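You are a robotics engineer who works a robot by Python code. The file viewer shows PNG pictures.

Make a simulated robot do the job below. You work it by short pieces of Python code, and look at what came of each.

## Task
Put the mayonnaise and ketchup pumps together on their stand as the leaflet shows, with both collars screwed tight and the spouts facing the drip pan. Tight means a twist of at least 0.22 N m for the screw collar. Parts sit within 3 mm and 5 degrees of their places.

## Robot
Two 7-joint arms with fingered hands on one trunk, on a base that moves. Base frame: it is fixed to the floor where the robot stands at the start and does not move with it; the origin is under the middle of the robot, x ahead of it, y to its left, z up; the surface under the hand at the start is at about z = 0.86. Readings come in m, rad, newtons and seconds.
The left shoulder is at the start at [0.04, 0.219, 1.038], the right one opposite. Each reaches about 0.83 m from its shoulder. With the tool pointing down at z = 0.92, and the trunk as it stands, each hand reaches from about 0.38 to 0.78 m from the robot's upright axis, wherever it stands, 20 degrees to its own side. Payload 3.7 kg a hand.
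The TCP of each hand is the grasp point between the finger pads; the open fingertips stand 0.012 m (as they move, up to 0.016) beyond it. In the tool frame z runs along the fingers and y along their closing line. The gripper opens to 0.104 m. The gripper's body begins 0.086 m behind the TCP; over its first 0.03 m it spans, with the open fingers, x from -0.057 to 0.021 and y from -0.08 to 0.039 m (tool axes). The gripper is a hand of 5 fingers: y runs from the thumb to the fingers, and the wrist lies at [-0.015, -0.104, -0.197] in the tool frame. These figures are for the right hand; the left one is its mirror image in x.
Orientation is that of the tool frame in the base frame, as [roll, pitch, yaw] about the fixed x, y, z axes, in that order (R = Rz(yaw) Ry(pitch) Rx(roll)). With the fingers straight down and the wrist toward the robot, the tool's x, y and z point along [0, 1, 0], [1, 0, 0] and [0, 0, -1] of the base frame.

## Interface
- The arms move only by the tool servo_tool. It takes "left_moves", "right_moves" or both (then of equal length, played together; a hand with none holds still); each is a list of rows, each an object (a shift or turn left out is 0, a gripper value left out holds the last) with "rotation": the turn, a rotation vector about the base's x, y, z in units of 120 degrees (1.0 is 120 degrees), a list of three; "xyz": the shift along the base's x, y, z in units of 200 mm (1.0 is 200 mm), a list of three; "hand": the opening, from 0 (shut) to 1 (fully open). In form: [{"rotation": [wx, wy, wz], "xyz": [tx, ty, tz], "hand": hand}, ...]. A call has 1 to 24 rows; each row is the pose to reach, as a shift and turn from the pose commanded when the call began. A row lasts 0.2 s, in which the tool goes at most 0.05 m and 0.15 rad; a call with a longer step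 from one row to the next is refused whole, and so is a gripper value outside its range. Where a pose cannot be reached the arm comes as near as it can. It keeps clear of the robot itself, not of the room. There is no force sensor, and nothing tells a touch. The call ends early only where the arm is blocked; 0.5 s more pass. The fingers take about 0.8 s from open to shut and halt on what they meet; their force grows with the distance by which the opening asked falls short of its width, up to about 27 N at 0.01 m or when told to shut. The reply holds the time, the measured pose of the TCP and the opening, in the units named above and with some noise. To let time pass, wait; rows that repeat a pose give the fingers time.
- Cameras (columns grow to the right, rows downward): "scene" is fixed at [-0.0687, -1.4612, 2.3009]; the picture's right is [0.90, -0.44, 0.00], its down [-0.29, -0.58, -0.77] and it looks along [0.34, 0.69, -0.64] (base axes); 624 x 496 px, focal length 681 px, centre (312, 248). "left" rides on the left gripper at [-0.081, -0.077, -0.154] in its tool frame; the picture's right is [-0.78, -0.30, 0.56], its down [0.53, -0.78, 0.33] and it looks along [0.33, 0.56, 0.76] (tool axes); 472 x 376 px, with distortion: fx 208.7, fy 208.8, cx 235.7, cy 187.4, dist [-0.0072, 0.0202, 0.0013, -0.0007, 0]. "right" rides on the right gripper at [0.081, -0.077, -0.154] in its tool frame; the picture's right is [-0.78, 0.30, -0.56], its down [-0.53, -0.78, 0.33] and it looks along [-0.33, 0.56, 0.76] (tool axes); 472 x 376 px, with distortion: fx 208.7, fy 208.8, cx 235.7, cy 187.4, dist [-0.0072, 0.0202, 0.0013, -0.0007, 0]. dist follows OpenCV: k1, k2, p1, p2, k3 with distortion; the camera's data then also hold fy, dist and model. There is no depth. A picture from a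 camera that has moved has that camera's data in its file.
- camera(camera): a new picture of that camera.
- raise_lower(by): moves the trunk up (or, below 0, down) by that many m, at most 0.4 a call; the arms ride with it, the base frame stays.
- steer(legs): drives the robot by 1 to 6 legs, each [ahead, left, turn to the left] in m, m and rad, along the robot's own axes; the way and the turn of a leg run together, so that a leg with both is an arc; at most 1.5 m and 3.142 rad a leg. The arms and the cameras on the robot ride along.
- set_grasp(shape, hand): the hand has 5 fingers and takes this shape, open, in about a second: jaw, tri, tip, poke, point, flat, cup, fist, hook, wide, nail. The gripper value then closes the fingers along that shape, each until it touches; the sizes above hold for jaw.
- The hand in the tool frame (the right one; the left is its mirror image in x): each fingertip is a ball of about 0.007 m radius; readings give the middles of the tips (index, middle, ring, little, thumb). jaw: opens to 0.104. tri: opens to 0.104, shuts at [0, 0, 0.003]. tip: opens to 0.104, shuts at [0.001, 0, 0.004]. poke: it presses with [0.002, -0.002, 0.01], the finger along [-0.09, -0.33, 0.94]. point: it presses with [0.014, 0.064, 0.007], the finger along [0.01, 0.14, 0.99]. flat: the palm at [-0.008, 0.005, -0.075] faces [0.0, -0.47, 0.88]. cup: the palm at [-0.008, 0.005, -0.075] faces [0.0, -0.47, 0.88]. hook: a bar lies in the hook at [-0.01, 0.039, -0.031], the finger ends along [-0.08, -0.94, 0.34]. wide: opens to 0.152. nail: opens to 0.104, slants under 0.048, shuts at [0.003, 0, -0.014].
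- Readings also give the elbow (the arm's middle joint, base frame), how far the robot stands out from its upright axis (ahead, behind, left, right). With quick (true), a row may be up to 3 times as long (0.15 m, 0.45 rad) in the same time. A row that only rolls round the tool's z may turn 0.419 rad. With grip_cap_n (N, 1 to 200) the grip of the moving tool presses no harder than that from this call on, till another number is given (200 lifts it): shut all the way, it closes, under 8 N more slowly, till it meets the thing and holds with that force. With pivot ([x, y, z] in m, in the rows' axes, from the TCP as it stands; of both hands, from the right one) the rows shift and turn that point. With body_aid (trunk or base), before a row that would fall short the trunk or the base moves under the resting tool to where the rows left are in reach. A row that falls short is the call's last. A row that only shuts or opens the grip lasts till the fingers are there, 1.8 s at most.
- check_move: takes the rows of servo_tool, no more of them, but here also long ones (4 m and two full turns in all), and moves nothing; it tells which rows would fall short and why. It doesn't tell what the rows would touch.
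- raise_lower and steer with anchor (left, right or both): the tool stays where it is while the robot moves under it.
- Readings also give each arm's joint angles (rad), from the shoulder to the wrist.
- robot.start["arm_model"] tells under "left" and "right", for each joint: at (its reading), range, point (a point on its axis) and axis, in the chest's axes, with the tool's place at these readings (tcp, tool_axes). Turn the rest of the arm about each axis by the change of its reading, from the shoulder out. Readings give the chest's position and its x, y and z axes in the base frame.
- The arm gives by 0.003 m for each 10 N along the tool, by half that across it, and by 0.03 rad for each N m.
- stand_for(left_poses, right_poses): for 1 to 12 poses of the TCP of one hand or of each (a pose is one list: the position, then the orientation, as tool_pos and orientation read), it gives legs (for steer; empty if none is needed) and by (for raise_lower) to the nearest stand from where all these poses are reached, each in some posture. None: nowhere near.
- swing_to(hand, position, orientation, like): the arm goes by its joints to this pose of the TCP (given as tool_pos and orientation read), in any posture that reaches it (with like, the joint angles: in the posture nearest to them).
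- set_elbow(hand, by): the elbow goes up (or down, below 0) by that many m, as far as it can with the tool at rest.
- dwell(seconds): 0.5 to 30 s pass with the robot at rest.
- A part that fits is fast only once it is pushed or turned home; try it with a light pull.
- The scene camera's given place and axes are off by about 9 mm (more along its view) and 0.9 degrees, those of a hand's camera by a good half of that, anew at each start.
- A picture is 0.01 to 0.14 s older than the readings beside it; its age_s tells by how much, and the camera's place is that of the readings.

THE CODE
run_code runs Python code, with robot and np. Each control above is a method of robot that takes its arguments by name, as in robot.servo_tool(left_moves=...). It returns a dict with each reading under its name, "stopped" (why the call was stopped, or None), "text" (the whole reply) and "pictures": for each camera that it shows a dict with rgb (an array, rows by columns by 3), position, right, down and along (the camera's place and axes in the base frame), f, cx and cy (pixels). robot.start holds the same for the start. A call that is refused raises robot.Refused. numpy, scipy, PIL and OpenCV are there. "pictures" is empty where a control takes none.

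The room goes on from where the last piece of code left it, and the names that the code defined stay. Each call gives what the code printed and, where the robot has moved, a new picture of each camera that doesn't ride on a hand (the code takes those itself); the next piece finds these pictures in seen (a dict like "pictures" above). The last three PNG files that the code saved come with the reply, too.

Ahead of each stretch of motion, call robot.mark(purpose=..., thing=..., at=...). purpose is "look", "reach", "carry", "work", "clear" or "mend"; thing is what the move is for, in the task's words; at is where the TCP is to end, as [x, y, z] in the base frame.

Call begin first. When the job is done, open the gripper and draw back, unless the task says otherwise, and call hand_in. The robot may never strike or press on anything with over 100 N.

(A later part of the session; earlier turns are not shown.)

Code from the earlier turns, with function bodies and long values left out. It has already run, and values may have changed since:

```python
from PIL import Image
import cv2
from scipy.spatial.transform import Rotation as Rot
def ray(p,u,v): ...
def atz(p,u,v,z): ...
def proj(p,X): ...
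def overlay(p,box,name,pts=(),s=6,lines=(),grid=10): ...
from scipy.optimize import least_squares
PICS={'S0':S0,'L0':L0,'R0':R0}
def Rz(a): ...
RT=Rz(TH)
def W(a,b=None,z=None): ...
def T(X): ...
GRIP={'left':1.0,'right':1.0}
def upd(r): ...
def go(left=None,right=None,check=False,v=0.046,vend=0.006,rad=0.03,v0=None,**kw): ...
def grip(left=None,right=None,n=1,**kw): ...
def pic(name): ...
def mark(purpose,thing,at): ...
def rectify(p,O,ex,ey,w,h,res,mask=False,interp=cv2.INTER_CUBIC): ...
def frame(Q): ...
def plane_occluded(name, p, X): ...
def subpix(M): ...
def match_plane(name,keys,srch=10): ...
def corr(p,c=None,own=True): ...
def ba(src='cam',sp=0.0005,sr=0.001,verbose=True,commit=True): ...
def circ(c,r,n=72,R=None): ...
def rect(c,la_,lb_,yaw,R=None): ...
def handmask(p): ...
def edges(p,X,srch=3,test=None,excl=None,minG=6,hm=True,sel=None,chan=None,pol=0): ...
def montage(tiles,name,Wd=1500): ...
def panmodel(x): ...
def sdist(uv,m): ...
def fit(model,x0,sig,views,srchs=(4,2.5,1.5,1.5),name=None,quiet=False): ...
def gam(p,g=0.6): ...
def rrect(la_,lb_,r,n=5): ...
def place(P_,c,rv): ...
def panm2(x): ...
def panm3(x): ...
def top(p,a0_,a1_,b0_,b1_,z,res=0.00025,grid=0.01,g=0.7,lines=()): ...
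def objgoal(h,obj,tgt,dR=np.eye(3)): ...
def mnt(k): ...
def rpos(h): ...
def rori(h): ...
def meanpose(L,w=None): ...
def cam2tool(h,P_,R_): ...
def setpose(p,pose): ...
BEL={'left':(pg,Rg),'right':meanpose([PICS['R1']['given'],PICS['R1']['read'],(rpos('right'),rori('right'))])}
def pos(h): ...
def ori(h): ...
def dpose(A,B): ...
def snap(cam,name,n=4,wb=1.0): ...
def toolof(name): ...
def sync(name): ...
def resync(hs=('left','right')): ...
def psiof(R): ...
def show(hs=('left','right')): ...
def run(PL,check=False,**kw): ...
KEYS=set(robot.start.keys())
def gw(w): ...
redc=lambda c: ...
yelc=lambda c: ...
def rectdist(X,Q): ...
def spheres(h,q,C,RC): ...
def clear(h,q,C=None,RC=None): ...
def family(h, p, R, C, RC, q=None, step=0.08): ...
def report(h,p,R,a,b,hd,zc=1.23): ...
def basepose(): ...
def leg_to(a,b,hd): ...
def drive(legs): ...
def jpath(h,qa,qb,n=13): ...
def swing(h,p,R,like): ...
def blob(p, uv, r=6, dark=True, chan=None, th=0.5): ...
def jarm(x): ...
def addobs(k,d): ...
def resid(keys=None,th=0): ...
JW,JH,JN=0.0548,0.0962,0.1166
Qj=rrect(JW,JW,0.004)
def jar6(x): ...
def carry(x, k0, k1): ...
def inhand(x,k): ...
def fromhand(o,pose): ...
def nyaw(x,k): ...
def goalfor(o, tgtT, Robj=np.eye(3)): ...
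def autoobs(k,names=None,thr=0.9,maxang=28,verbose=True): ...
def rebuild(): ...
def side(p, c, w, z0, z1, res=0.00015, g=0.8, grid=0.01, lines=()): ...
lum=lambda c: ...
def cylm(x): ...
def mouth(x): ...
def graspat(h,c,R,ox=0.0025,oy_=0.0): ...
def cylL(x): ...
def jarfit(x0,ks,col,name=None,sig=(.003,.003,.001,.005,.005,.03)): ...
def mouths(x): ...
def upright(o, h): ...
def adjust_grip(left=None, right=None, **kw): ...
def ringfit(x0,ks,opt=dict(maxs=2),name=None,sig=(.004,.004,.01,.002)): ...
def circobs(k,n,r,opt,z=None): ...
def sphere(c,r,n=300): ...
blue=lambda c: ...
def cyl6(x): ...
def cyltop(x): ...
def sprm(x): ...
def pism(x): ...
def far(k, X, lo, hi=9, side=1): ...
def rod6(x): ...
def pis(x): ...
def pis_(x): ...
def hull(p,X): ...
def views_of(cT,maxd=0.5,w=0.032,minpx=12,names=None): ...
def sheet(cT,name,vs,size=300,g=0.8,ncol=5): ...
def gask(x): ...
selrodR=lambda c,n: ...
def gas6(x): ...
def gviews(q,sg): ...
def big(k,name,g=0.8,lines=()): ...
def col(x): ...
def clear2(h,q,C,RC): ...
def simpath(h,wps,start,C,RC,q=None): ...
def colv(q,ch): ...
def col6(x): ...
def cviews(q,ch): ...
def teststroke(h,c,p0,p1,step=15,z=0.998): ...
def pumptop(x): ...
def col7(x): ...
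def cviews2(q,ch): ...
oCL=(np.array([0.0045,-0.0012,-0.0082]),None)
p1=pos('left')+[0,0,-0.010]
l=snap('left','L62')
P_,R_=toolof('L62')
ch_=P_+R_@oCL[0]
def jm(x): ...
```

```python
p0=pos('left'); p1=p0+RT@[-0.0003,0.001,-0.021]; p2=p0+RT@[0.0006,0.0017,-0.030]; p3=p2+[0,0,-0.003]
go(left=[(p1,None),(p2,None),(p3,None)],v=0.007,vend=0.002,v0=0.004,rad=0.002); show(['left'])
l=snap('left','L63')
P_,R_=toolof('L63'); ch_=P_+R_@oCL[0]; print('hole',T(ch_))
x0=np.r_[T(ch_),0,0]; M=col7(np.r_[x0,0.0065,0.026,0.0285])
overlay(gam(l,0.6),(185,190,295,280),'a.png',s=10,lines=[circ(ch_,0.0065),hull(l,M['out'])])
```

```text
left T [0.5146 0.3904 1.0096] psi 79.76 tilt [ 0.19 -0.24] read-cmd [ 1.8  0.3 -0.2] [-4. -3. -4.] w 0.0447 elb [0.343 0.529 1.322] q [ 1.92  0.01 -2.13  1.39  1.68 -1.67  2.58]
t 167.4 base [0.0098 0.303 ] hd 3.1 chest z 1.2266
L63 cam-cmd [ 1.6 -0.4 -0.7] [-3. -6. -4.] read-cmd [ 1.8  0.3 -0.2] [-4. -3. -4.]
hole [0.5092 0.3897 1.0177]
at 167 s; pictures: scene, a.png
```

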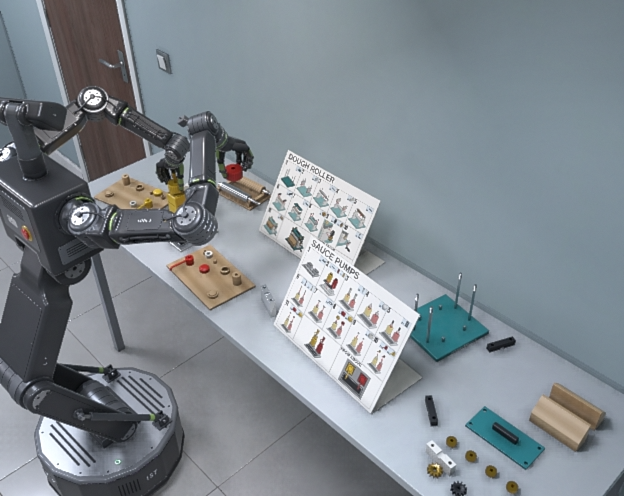

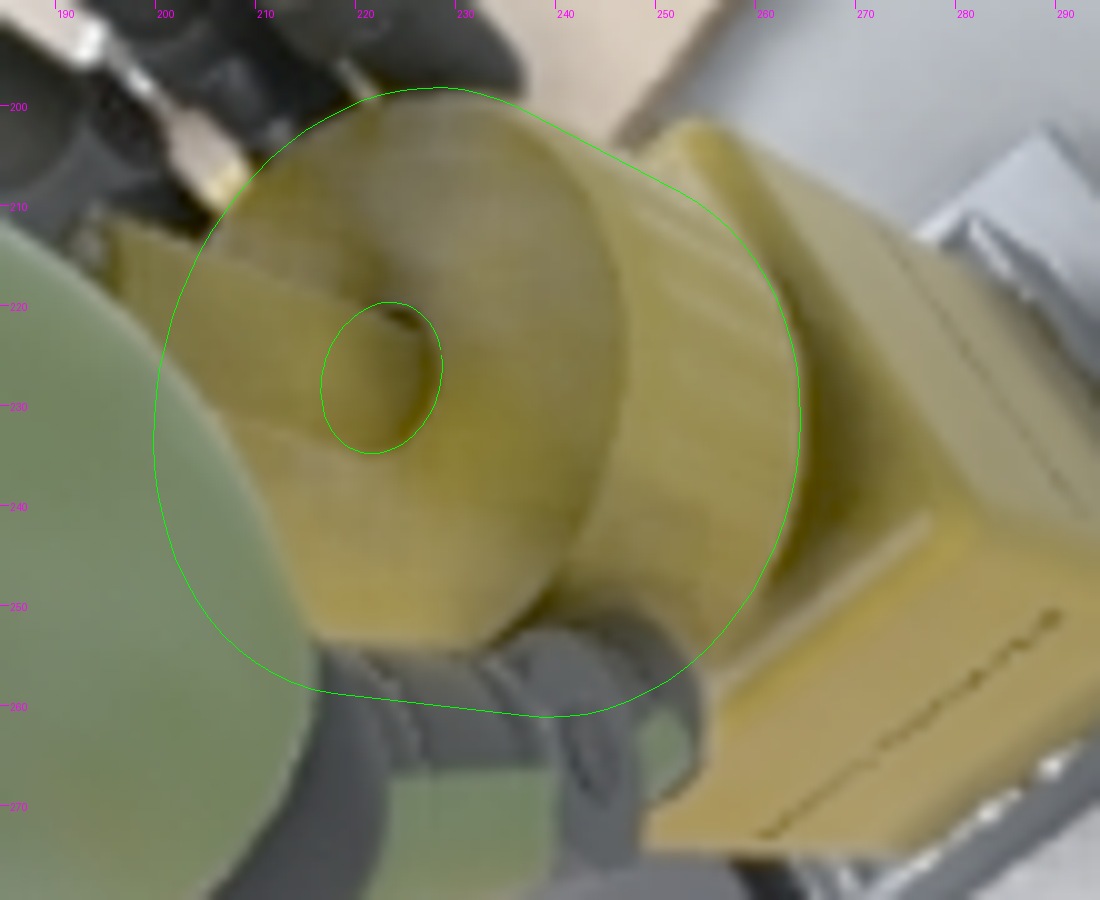

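```python
def colstate(k,h,o,ch=None,name='a.png'):
    q=pic(k); P_,R_=toolof(k); ch_=P_+R_@o
    x0=np.r_[T(ch_),Rot.from_matrix(RT.T@R_@np.diag([1,-1,-1.])@(RT.T@ori(h)@np.diag([1,-1,-1.])).T).as_rotvec()[:2]]; M=col7(np.r_[x0,0.0065,0.026,0.0285])
    box=(185,190,295,280) if h=='left' else (168,190,278,280)
    overlay(gam(q,0.6),box,name,s=9,lines=[circ(ch_,0.0065),hull(q,M['out'])]); print('hole',T(ch_))
go(left=[(pos('left')+RT@[-0.0004,0,-0.004],None)],v=0.002,vend=0.002,v0=0.002); show(['left'])
l=snap('left','L64'); colstate('L64','left',oCL[0])
```

```text
left T [0.5132 0.3905 1.0072] psi 79.93 tilt [ 0.39 -0.1 ] read-cmd [0.9 0.4 1.4] [-2. -7. -1.] w 0.0445 elb [0.342 0.527 1.324] q [ 1.91  0.01 -2.13  1.39  1.68 -1.66  2.58]
t 168.2 base [0.0098 0.303 ] hd 3.1 chest z 1.2271
L64 cam-cmd [ 2.3 -0.4  2.6] [-3. -8. -4.] read-cmd [0.9 0.4 1.4] [-2. -7. -1.]
hole [0.5087 0.3897 1.0153]
at 168 s; pictures: scene, a.png
```

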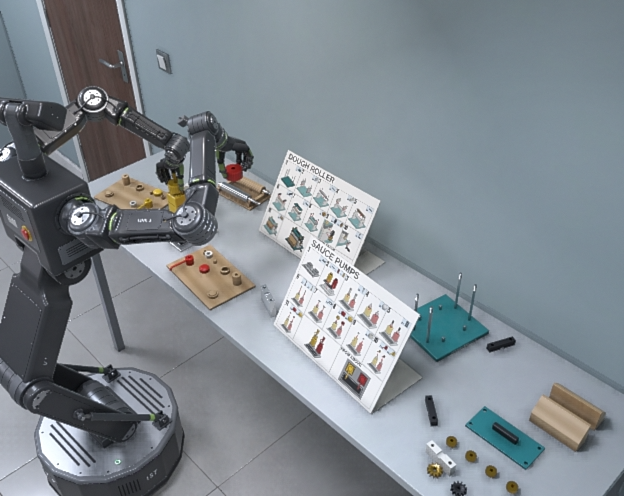

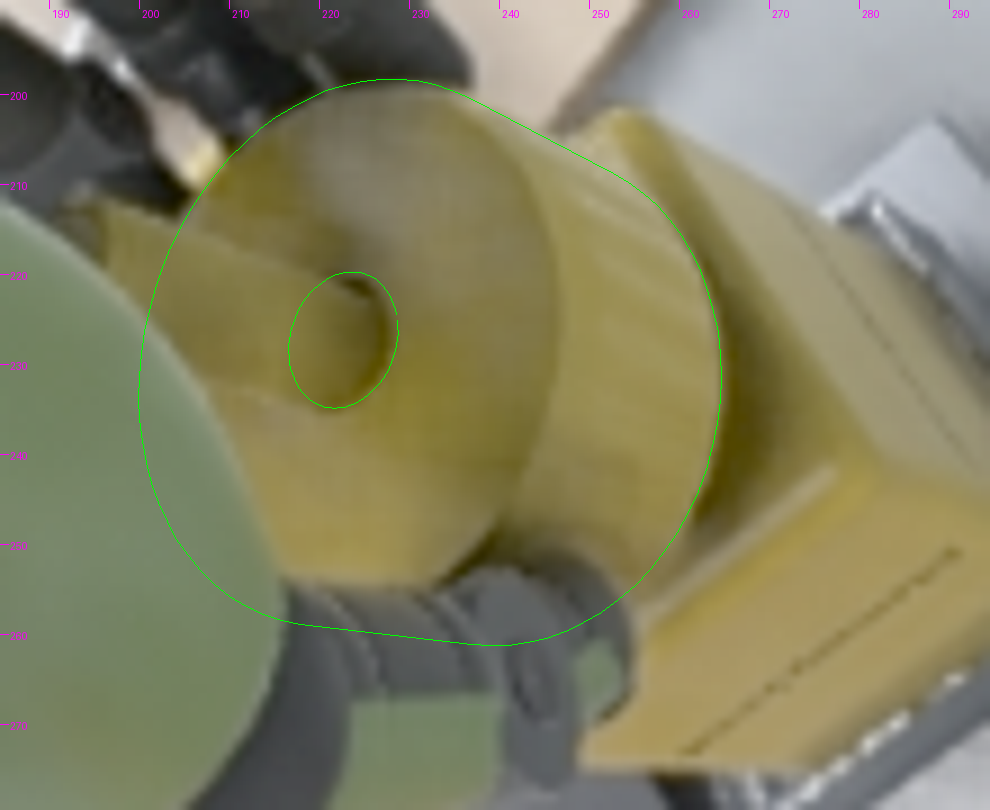

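```python
def turn(h,deg,o,dz=0.0,step=0.148,g=None,check=False,ease=True,dxy=(0,0),**kw):
    # turn about the vertical through the tool point o (unwrapped), with a shift spread over the stroke
    P0,R0=BEL[h]; c=P0+R0@np.array(o); A=np.deg2rad(deg)
    n=int(np.ceil(abs(A)/step)); w=np.ones(n)
    if ease and n>=6:
        n+=1; w=np.ones(n); w[0]=w[-1]=0.5
    f=np.cumsum(w)/w.sum(); gs=np.full(n,GRIP[h]) if g is None else np.array([g(t) for t in f])
    sh=RT@np.array([dxy[0],dxy[1],dz])
    rows=[(c+sh*t-Rz(A*t)@R0@np.array(o),Rz(A*t)@R0,float(gg)) for t,gg in zip(f,gs)]
    nc=int(np.ceil(n/24)); cuts=np.round(np.linspace(0,n,nc+1)).astype(int); f0=0
    for i0,i1 in zip(cuts[:-1],cuts[1:]):
        rr=[{'xyz':[float(v) for v in (rows[i][0]-BEL[h][0])/0.2],'rotation':[0.0,0.0,float(deg*(f[i]-f0)/120)],'hand':rows[i][2]} for i in range(i0,i1)]
        if check:
            r=robot.check_move(**{h+'_moves':rr}); print(r['text'].split('\n')[0]); return 'every row is in reach' in r['text']
        r=upd(robot.servo_tool(**{h+'_moves':rr},**kw)); BEL[h]=rows[i1-1][:2]; GRIP[h]=rows[i1-1][2]; f0=f[i1-1]
        extra=[l for l in r['text'].split('\n') if l.split(':')[0] not in KEYS and 'joints allow' not in l]
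        if extra: print('NOTE',extra)
        if r.get('stopped'): show([h]); resync([h]); raise RuntimeError('stopped: '+str(r['stopped']))
    return r
if turn('left',-190,oCL[0],dz=-0.001,check=True):
    mark('work','yellow screw collar',pos('left'))
    turn('left',-190,oCL[0],dz=-0.001); show()
    l=snap('left','L65'); colstate('L65','left',oCL[0]); big('L65','b.png')
```

```text
every row is in reach
left T [0.5029 0.3916 1.0058] psi -110.02 tilt [-0.05  0.04] read-cmd [-0.2  1.5  1. ] [ 1.  1. -0.] w 0.0445 elb [0.325 0.672 1.233] q [ 1.61  0.48 -1.71  1.28  2.26 -1.25 -1.31]
right T [0.4987 0.0335 1.2293] psi 8.70 tilt [0.19 0.14] read-cmd [0.2 1.5 0.2] [-1. -2. -0.] w 0.0446 elb [ 0.208 -0.184  1.299] q [ 2.06  1.14 -1.49  1.86 -1.6   1.49 -2.5 ]
t 173.5 base [0.0098 0.303 ] hd 3.1 chest z 1.2256
L65 cam-cmd [ 1.  -0.6  3.1] [-1.  1. -0.] read-cmd [-0.2  1.5  1. ] [ 1.  1. -0.]
hole [0.508  0.39   1.0144]
at 173 s; pictures: scene, a.png, b.png
```

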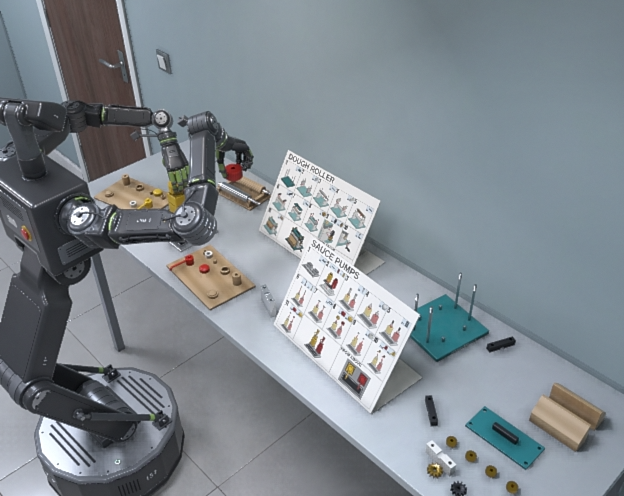

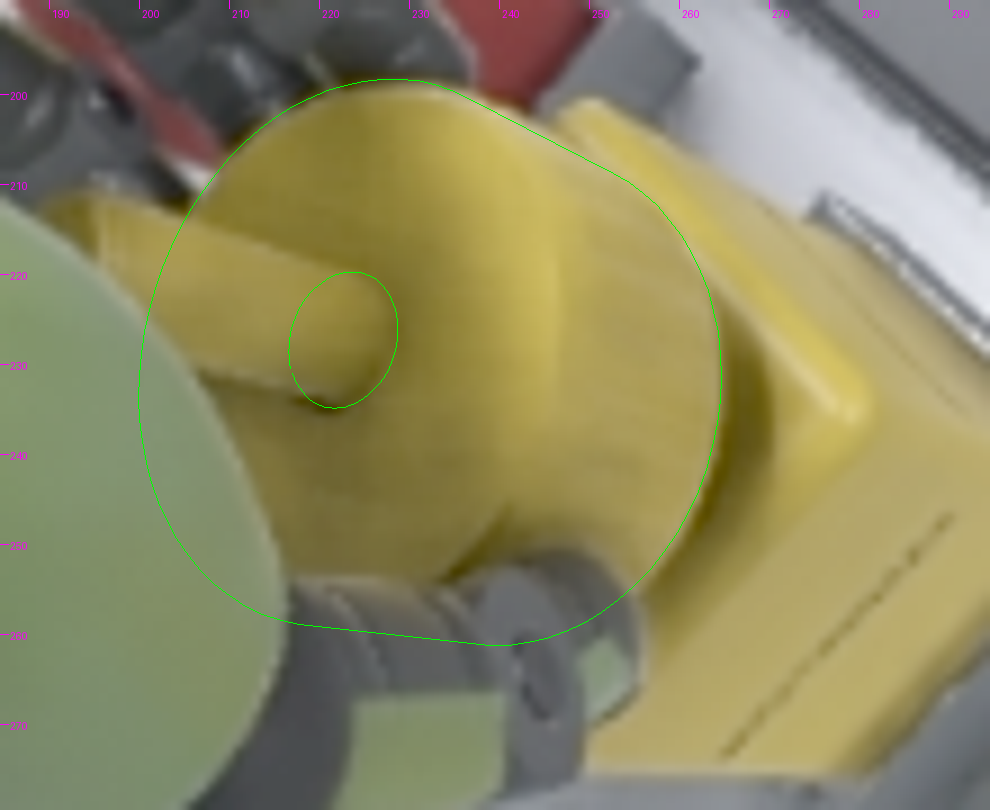

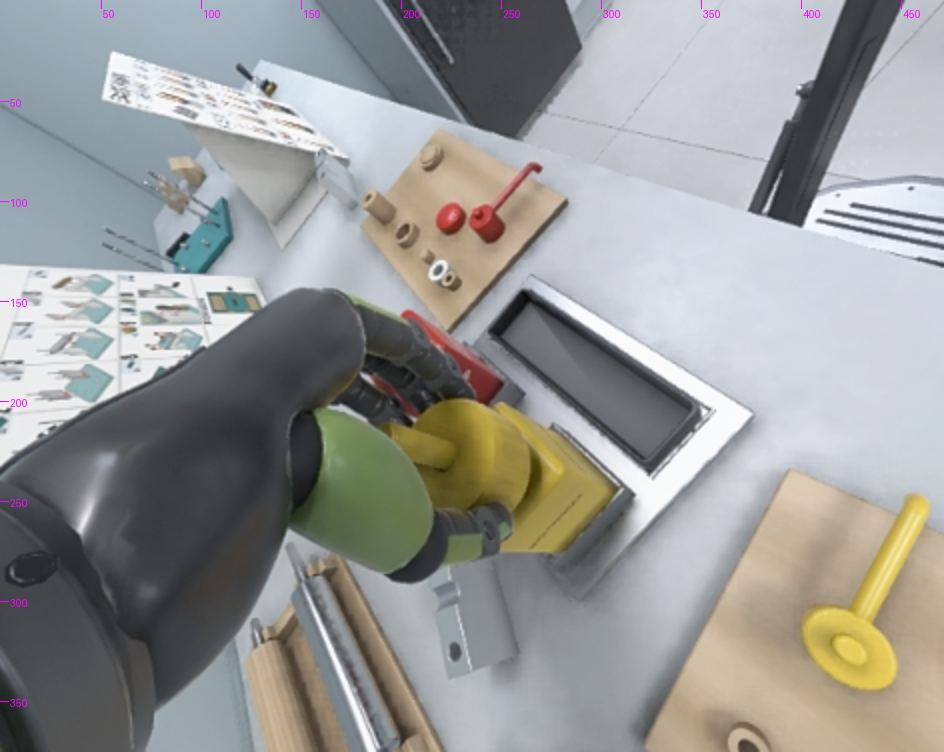

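```python
tiles=[]
for k in ('L63','L64','L65'):
    overlay(gam(pic(k),0.55),(184,205,234,240),'t.png',s=12,grid=5); tiles.append(Image.open('t.png').copy())
im=Image.new('RGB',(1200,840)); [im.paste(t,((i%2)*600,(i//2)*420)) for i,t in enumerate(tiles)]; im.save('a.png')
P_,R_=toolof('L65'); q=pic('L65'); ch_=P_+R_@oCL[0]
for hgt in (0.034,0.036,0.038,0.040):
    u=proj(q,circ(ch_+[0,0,hgt],0.0055)); i=u[:,0].argmax(); print(hgt,u[i])
```

```text
0.034 [200.415  216.9924]
0.036 [198.5125 216.3665]
0.038 [196.5709 215.7276]
0.04 [194.5889 214.4287]
at 173 s; pictures: t.png, a.png
```

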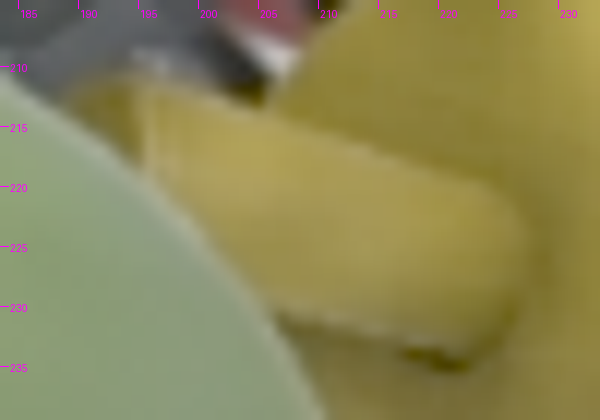

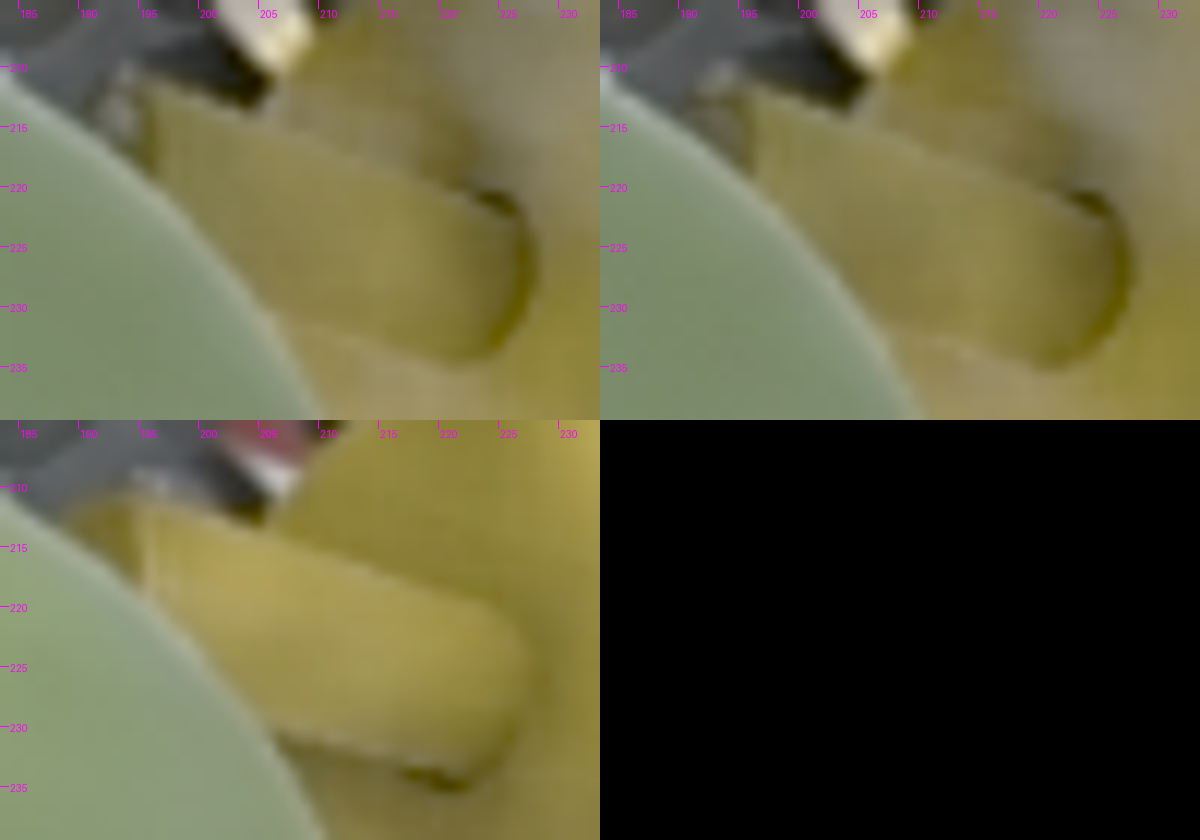

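```python
def reroll(h,deg,centre,step=0.27,wopen=0.074,close=True,**kw):
    # let go, roll back about the TCP (first moved onto the axis), and grip again
    P0,R0=BEL[h]; n=int(np.ceil(abs(np.deg2rad(deg))/step))+1; w=np.ones(n); w[0]=w[-1]=0.5; f=np.cumsum(w)/w.sum()
    sh=np.array(centre)-P0; X=[float(v) for v in sh/0.2]
    ang=deg*f
    rr=[{'hand':gw(wopen)}]
    for i,a in enumerate(ang):
        rr.append({'xyz':X,'rotation':[0.0,0.0,float(a/120)],'hand':gw(wopen if i<n-2 else (0.068 if i==n-2 else 0.062))})
    if close: rr.append(dict(rr[-1],hand=0.0))
    r=upd(robot.servo_tool(**{h+'_moves':rr},**kw)); BEL[h]=(np.array(centre,float),Rz(np.deg2rad(deg))@R0); GRIP[h]=rr[-1]['hand']
    extra=[l for l in r['text'].split('\n') if l.split(':')[0] not in KEYS and 'joints allow' not in l]
    if extra: print('NOTE',extra)
    if r.get('stopped'): show([h]); resync([h]); raise RuntimeError('stopped: '+str(r['stopped']))
    return r
cc=pos('left')+ori('left')@np.array([0.0045,-0.0012,0]); print(T(cc))
cc=W(0.5078,0.3897,T(cc)[2])
try:
    reroll('left',195,cc,close=False,grip_cap_n=12); show(['left'])
    l=snap('left','L66'); colstate('L66','left',np.array([0,0,-0.010]))
except robot.Refused as e: print('refused',e)
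```

```text
[0.5077 0.3897 1.0048]
left T [0.5075 0.3905 1.0032] psi 85.14 tilt [-0.06 -0.09] read-cmd [-0.3  0.8 -1.6] [-2.  1.  2.] w 0.0592 elb [0.35  0.542 1.28 ] q [ 1.76  0.06 -1.93  1.36  1.54 -1.85  2.66]
t 177.8 base [0.0098 0.303 ] hd 3.1 chest z 1.2275
L66 cam-cmd [ 1.2  1.3 -0.2] [-0. -1.  3.] read-cmd [-0.3  0.8 -1.6] [-2.  1.  2.]
hole [0.5081 0.3904 1.0142]
at 178 s; pictures: scene, a.png
```

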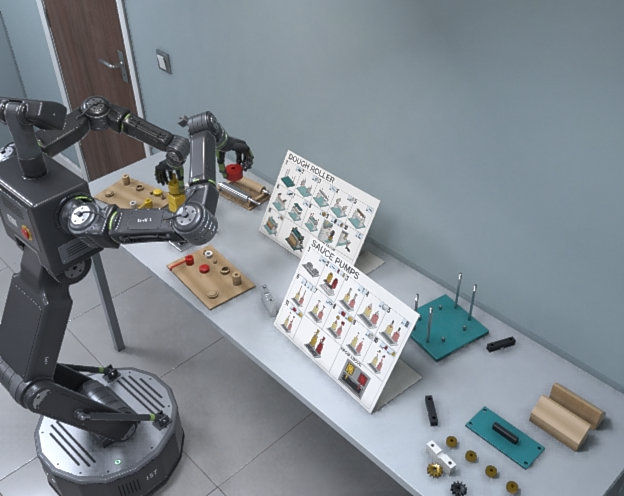

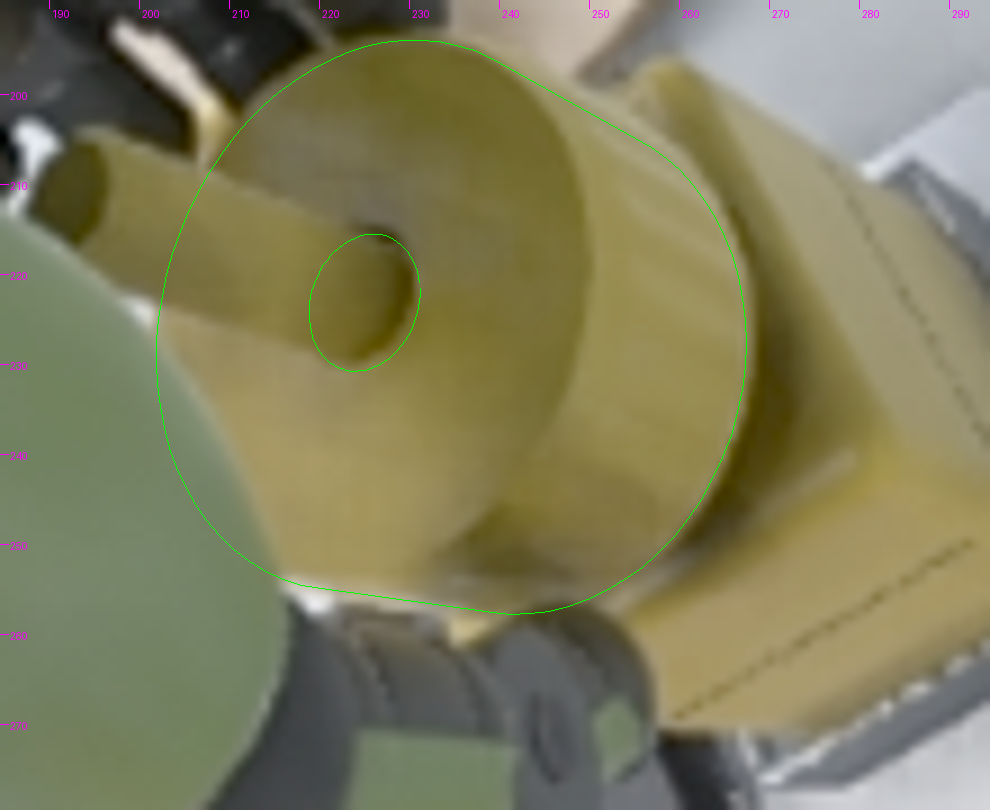

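```python
def stroke(h,deg,dz=-0.002,step=0.2,close=True,check=False,**kw):
    P0,R0=BEL[h]; n=int(np.ceil(abs(np.deg2rad(deg))/step))+1; w=np.ones(n); w[0]=w[-1]=0.5; f=np.cumsum(w)/w.sum()
    rr=([{'hand':0.0}] if close else [])+[{'xyz':[0.0,0.0,dz/0.2],'rotation':[0.0,0.0,float(deg*t/120)],'hand':0.0} for t in f]
    if check:
        r=robot.check_move(**{h+'_moves':rr}); print(r['text'].split('\n')[0]); return 'every row is in reach' in r['text']
    r=upd(robot.servo_tool(**{h+'_moves':rr},**kw)); BEL[h]=(P0+[0,0,dz],Rz(np.deg2rad(deg))@R0); GRIP[h]=0.0
    extra=[l for l in r['text'].split('\n') if l.split(':')[0] not in KEYS and 'joints allow' not in l]
    if extra: print('NOTE',extra)
    if r.get('stopped'): show([h]); resync([h]); raise RuntimeError('stopped: '+str(r['stopped']))
    return r
if stroke('left',-215,check=True):
    grip(left=0,grip_cap_n=12); l=snap('left','L67'); colstate('L67','left',np.array([0,0,-0.010]),name='b.png')
    stroke('left',-215,close=False); show(['left'])
    l=snap('left','L68'); colstate('L68','left',np.array([0,0,-0.010]))
```

```text
every row is in reach
L67 cam-cmd [ 0.  -0.2 -2.4] [-1.  1. -3.] read-cmd [-0.3  0.4 -2. ] [-2.  1. -3.]
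hole [0.5077 0.3898 1.0133]
left T [0.5085 0.3896 1.0021] psi -129.96 tilt [-0.07  0.01] read-cmd [ 0.7 -0.1 -0.7] [0. 1. 1.] w 0.0455 elb [0.343 0.627 1.221] q [ 1.54  0.33 -1.63  1.05  2.22 -1.53 -1.64]
t 183.4 base [0.0098 0.303 ] hd 3.2 chest z 1.2313
L68 cam-cmd [ 1.1  1.  -1. ] [2. 1. 1.] read-cmd [ 0.7 -0.1 -0.7] [0. 1. 1.]
hole [0.5084 0.39   1.0122]
at 183 s; pictures: scene, b.png, a.png
```

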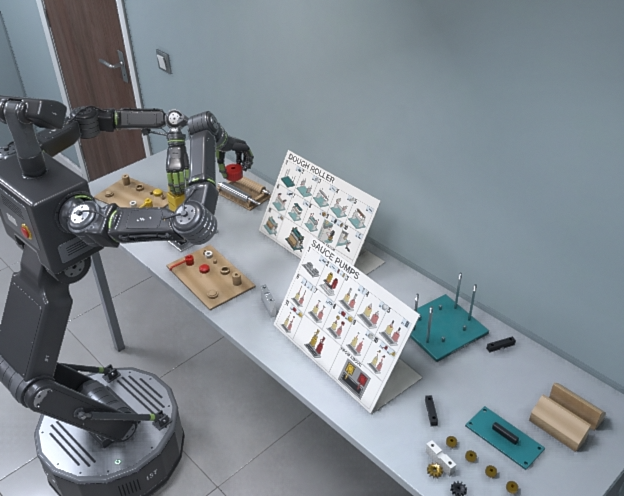

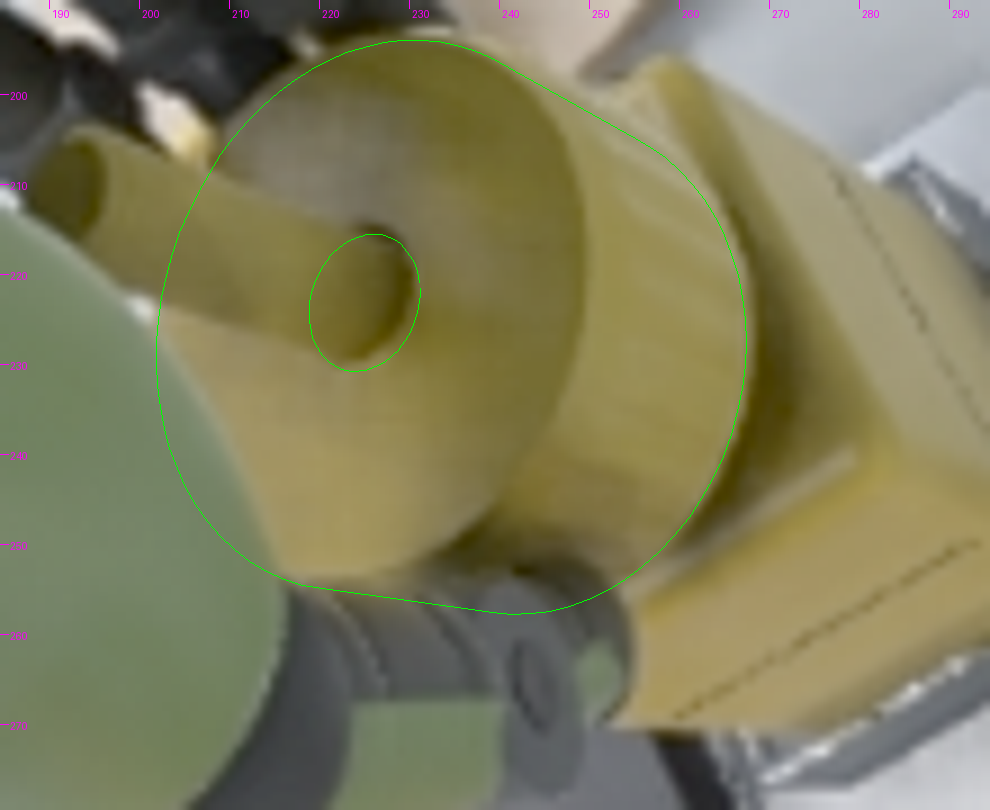

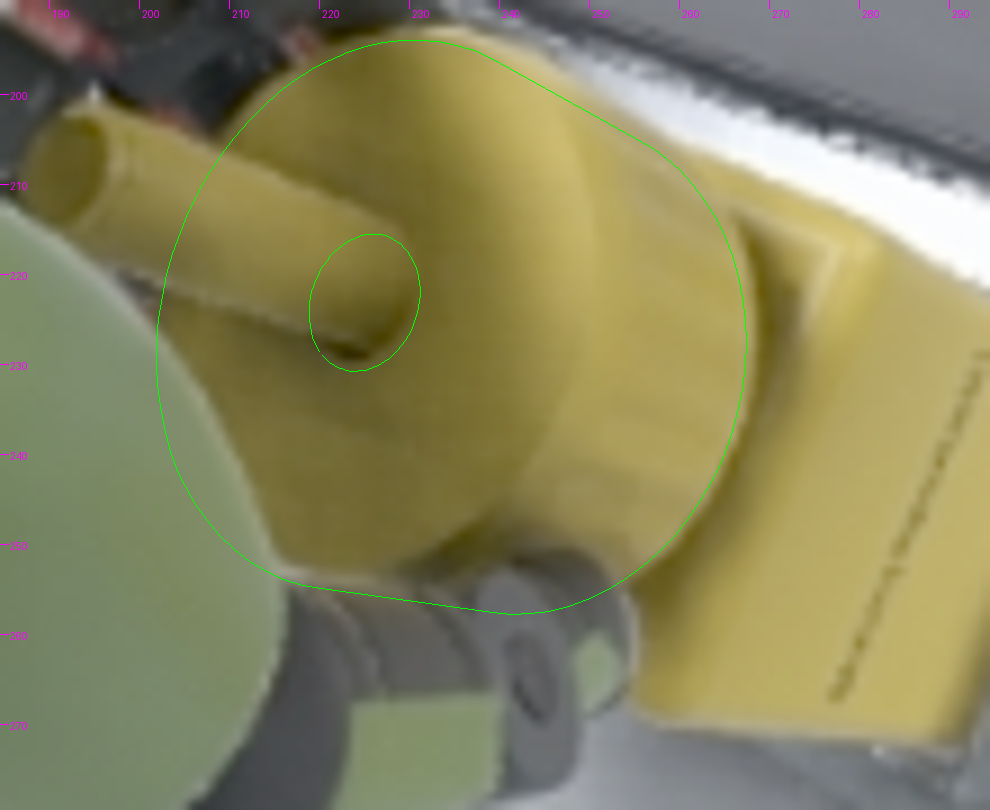

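```python
reroll('left',215,pos('left'),close=False); show(['left'])
l=snap('left','L69'); colstate('L69','left',np.array([0,0,-0.010]))
def colrod(x):
    # collar top centre (3), tilt (2), rod-top offset from it (3)
    d=col7(np.r_[x[:5],0.0065,0.0262,0.0285]); d['rtop']=circ(W(x[:3]+x[5:8]),0.0052); return d
def colfit(k,h,o,name=None,sel=None,prot=0.040):
    q=pic(k); P_,R_=toolof(k); x0=np.r_[T(P_+R_@o),0,0,0,0,prot]; sg=1 if h=='left' else -1
    V=[(q,'top',dict(maxs=2.5,minG=2,hm=False,sel=lambda c,n:c[1]<243 and sg*n[0]>0.3)),
       (q,'out',dict(maxs=2.5,minG=3,hm=False,sel=lambda c,n:c[1]<246 and sg*n[0]>0.6 and abs(c[0]-232)>26)),
       (q,'top',dict(maxs=2.5,minG=4,hm=False,sel=lambda c,n:c[1]<205 and sg*n[0]<0.1)),
       (q,'rtop',dict(maxs=3,minG=3,hm=False,sel=lambda c,n:sg*n[0]>0.3 or n[1]<-0.8))]
    x=fit(colrod,x0,[.002,.002,.001,.01,.01,.001,.001,.005],V,name=name,quiet=True); print(k,np.round(x,4)); return x
for k in ('L66','L67','L68','L69'): colfit(k,'left',np.array([0,0,-0.010]),name='b.png')
```

```text
left T [0.5079 0.3902 1.0004] psi 85.20 tilt [0.12 0.02] read-cmd [ 0.1  0.5 -2.4] [ 0. -2.  3.] w 0.0608 elb [0.351 0.541 1.28 ] q [ 1.76  0.06 -1.94  1.36  1.55 -1.85  2.66]
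t 188.1 base [0.0098 0.303 ] hd 3.1 chest z 1.2255
L69 cam-cmd [-0.6 -0.9 -1.2] [ 0. -5.  5.] read-cmd [ 0.1  0.5 -2.4] [ 0. -2.  3.]
hole [0.5076 0.3896 1.0116]
L66 [ 0.5077  0.3911  1.0151 -0.008  -0.0167 -0.0002 -0.0001  0.0385]
L67 [ 0.507   0.3911  1.0137 -0.0075 -0.0088 -0.0002 -0.0001  0.0387]
L68 [ 0.5074  0.3892  1.0128  0.0229  0.0055 -0.0009 -0.0001  0.0402]
L69 [ 0.508   0.3914  1.0125 -0.0074 -0.0168 -0.0001 -0.0001  0.0409]
at 188 s; pictures: scene, a.png, b.png
```

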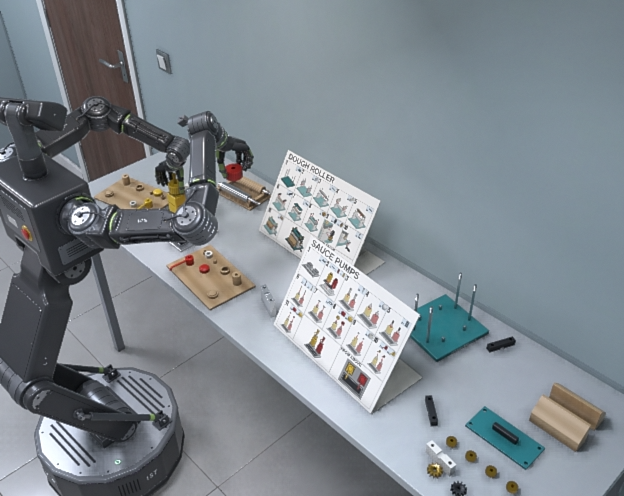

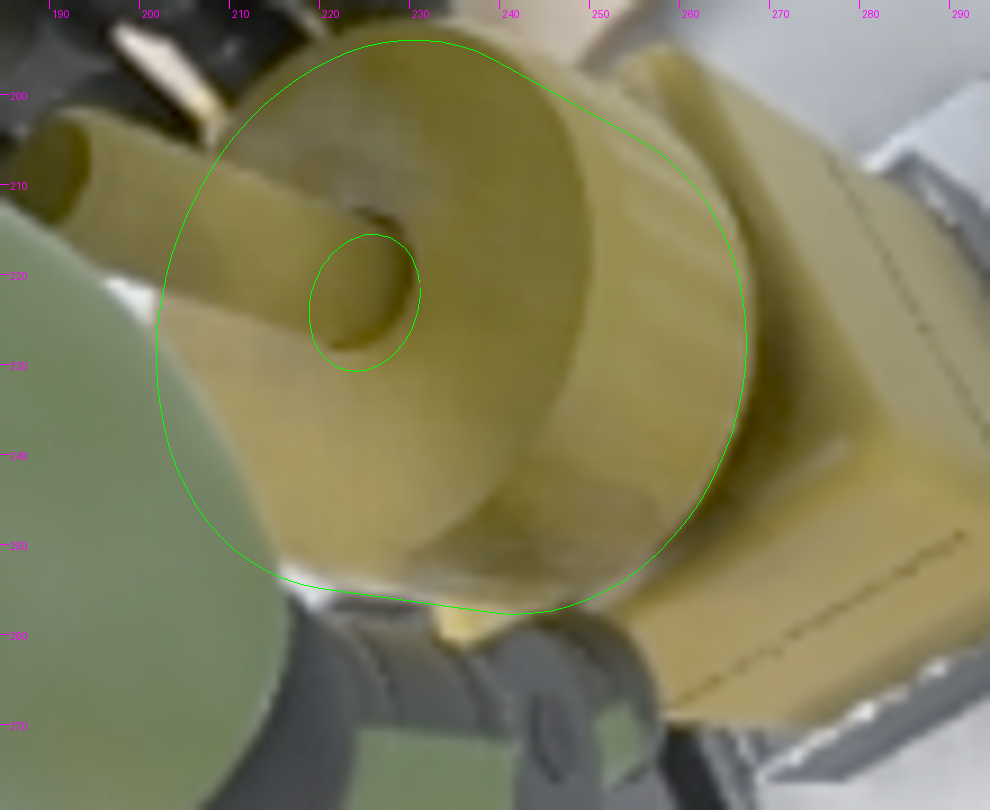

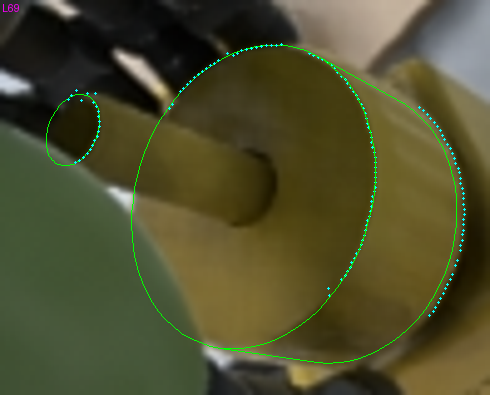

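```python
def stroke(h,deg,dz=-0.002,step=0.2,close=True,check=False,dxy=(0,0),**kw):
    P0,R0=BEL[h]; n=int(np.ceil(abs(np.deg2rad(deg))/step))+1; w=np.ones(n); w[0]=w[-1]=0.5; f=np.cumsum(w)/w.sum(); sh=RT@np.array([dxy[0],dxy[1],dz])
    rr=([{'hand':0.0}] if close else [])+[{'xyz':[float(v) for v in sh/0.2],'rotation':[0.0,0.0,float(deg*t/120)],'hand':0.0} for t in f]
    if check:
        r=robot.check_move(**{h+'_moves':rr}); print(r['text'].split('\n')[0]); return 'every row is in reach' in r['text']
    r=upd(robot.servo_tool(**{h+'_moves':rr},**kw)); BEL[h]=(P0+sh,Rz(np.deg2rad(deg))@R0); GRIP[h]=0.0
    extra=[l for l in r['text'].split('\n') if l.split(':')[0] not in KEYS and 'joints allow' not in l]
    if extra: print('NOTE',extra)
    if r.get('stopped'): show([h]); resync([h]); raise RuntimeError('stopped: '+str(r['stopped']))
    return r
s0=snap('scene','S69')
stroke('left',-215,dz=-0.002,dxy=(0.0002,0.0008),grip_cap_n=6); show(['left'])
l=snap('left','L70'); colstate('L70','left',np.array([0,0,-0.010])); colfit('L70','left',np.array([0,0,-0.010]),prot=0.043)
s1=snap('scene','S70')
tiles=[]
for q in (s0,s1):
    overlay(gam(q,0.8),(135,165,235,265),'t.png',s=6); tiles.append(Image.open('t.png').copy())
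montage(tiles,'b.png'); big('L70','c.png')
```

```text
left T [0.5085 0.3913 0.9991] psi -130.30 tilt [-0.1  -0.03] read-cmd [ 0.5  0.8 -1.7] [-1.  2. -5.] w 0.0463 elb [0.341 0.627 1.222] q [ 1.55  0.33 -1.64  1.04  2.24 -1.54 -1.66]
t 193.1 base [0.0098 0.303 ] hd 3.2 chest z 1.2274
L70 cam-cmd [ 0.4  1.1 -1. ] [-1.  3. -6.] read-cmd [ 0.5  0.8 -1.7] [-1.  2. -5.]
hole [0.5083 0.3911 1.0099]
L70 [ 0.5061  0.3908  1.0113  0.0264  0.0085 -0.0012 -0.0001  0.0416]
at 193 s; pictures: scene, t.png, b.png, c.png
```

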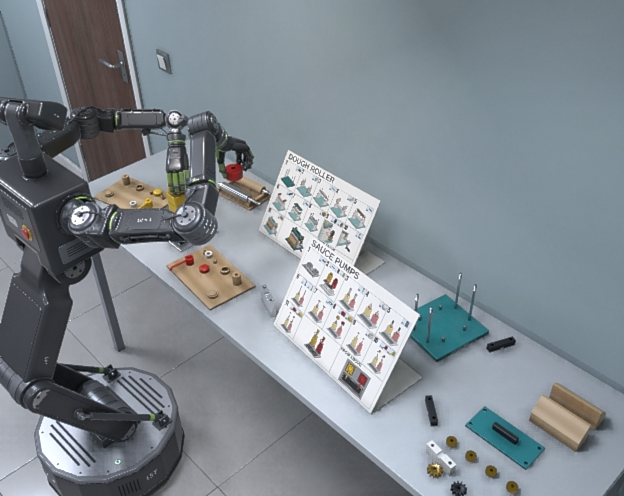

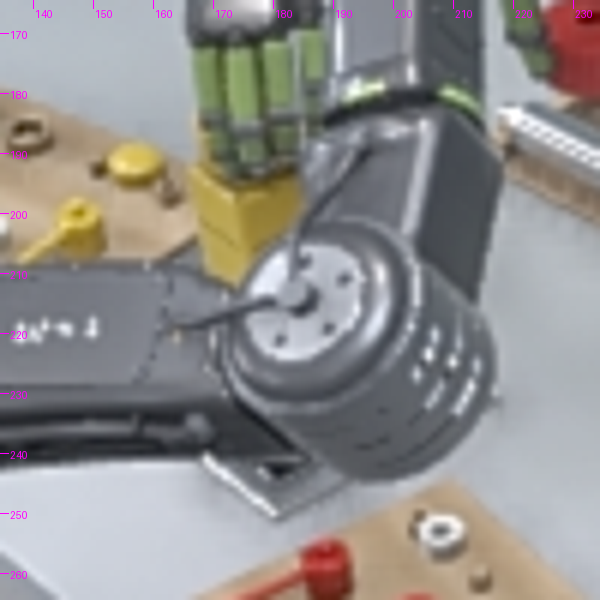

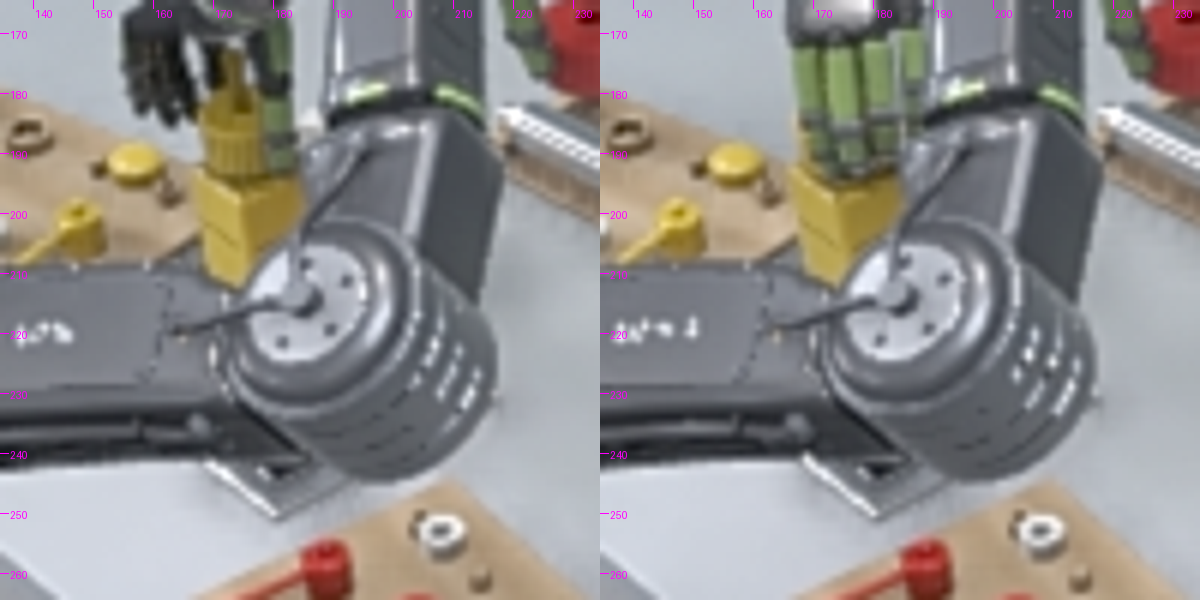

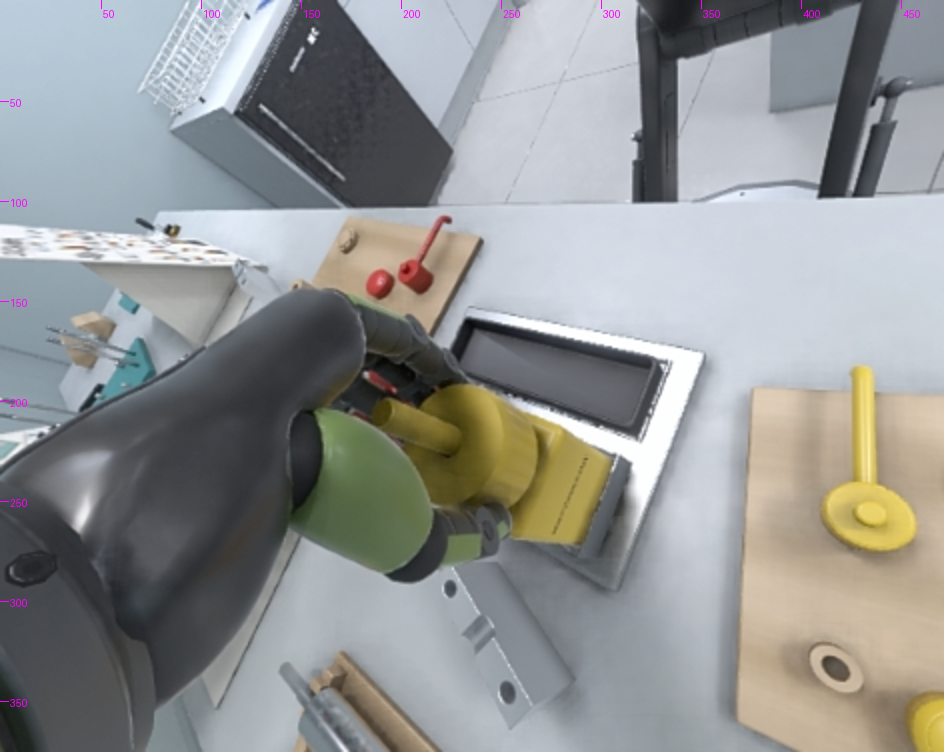

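```python
tiles=[]
for k in ('L68','L70'):
    overlay(gam(pic(k),0.6),(180,180,325,300),'t.png',s=5); tiles.append(Image.open('t.png').copy())
im=Image.new('RGB',(1450,600)); [im.paste(t,(i*725,0)) for i,t in enumerate(tiles)]; im.save('a.png')
def relrot(k0,k1,far=True):
    # rotation of the camera between two pictures taken at the same pose, from background features
    a=cv2.cvtColor(PICS[k0]['rgb'],cv2.COLOR_RGB2GRAY); b=cv2.cvtColor(PICS[k1]['rgb'],cv2.COLOR_RGB2GRAY); q=pic(k0)
    M=(cv2.dilate(handmask(q),np.ones((15,15),np.uint8))==0).astype(np.uint8); cv2.circle(M,(232,228),62,0,-1)
    p0=cv2.goodFeaturesToTrack(a,300,0.01,5,mask=M); p1,s,e=cv2.calcOpticalFlowPyrLK(a,b,p0,None,winSize=(13,13),maxLevel=2)
    p0=p0[s[:,0]==1,0]; p1=p1[s[:,0]==1,0]; X=[];U=[]
    for (u,v),w in zip(p0,p1):
        d=ray(q,u,v)
        if d[2]>-0.1: continue
        Y=atz(q,u,v,0.868); t=T(Y)
        if not(0.29<t[0]<0.86 and -0.3<t[1]<0.76): continue
        if 0.44<t[0]<0.56 and 0.2<t[1]<0.46: continue
        X.append(Y);U.append(w)
    X=np.array(X);U=np.array(U); P0=toolof(k0)[0]
    def res(x): 
        Y=(X-P0-x[:3])@Rot.from_rotvec(x[3:]).as_matrix()+P0
        return np.r_[(proj(q,Y)-U).ravel(),x[:3]/0.01,x[3:]/0.05]
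    so=least_squares(res,np.zeros(6),loss='cauchy',f_scale=0.15,x_scale=[.001]*6)
    r=res(so.x)[:-6]; print(k0,k1,len(X),'shift mm',np.round(RT.T@so.x[:3]*1000,2),'rot mrad',np.round(RT.T@so.x[3:]*1000,2),'med',round(np.median(np.abs(r)),3)); return so.x
relrot('L68','L70'); relrot('L66','L67'); relrot('L66','L69')
for k in ('L68','L70'): print(k,psiof(PICS[k]['bel'][1]))
```

```text
L68 L70 93 shift mm [ 0.02  1.34 -2.  ] rot mrad [-0.79  2.69 -6.29] med 0.202
L66 L67 98 shift mm [-0.02 -0.13 -0.33] rot mrad [ 1.46  2.64 -2.45] med 0.065
L66 L69 97 shift mm [-1.3  -0.85 -2.96] rot mrad [ 3.78 -3.4   3.1 ] med 0.094
L68 -130.0
L70 -130.0
at 193 s; pictures: t.png, a.png
```

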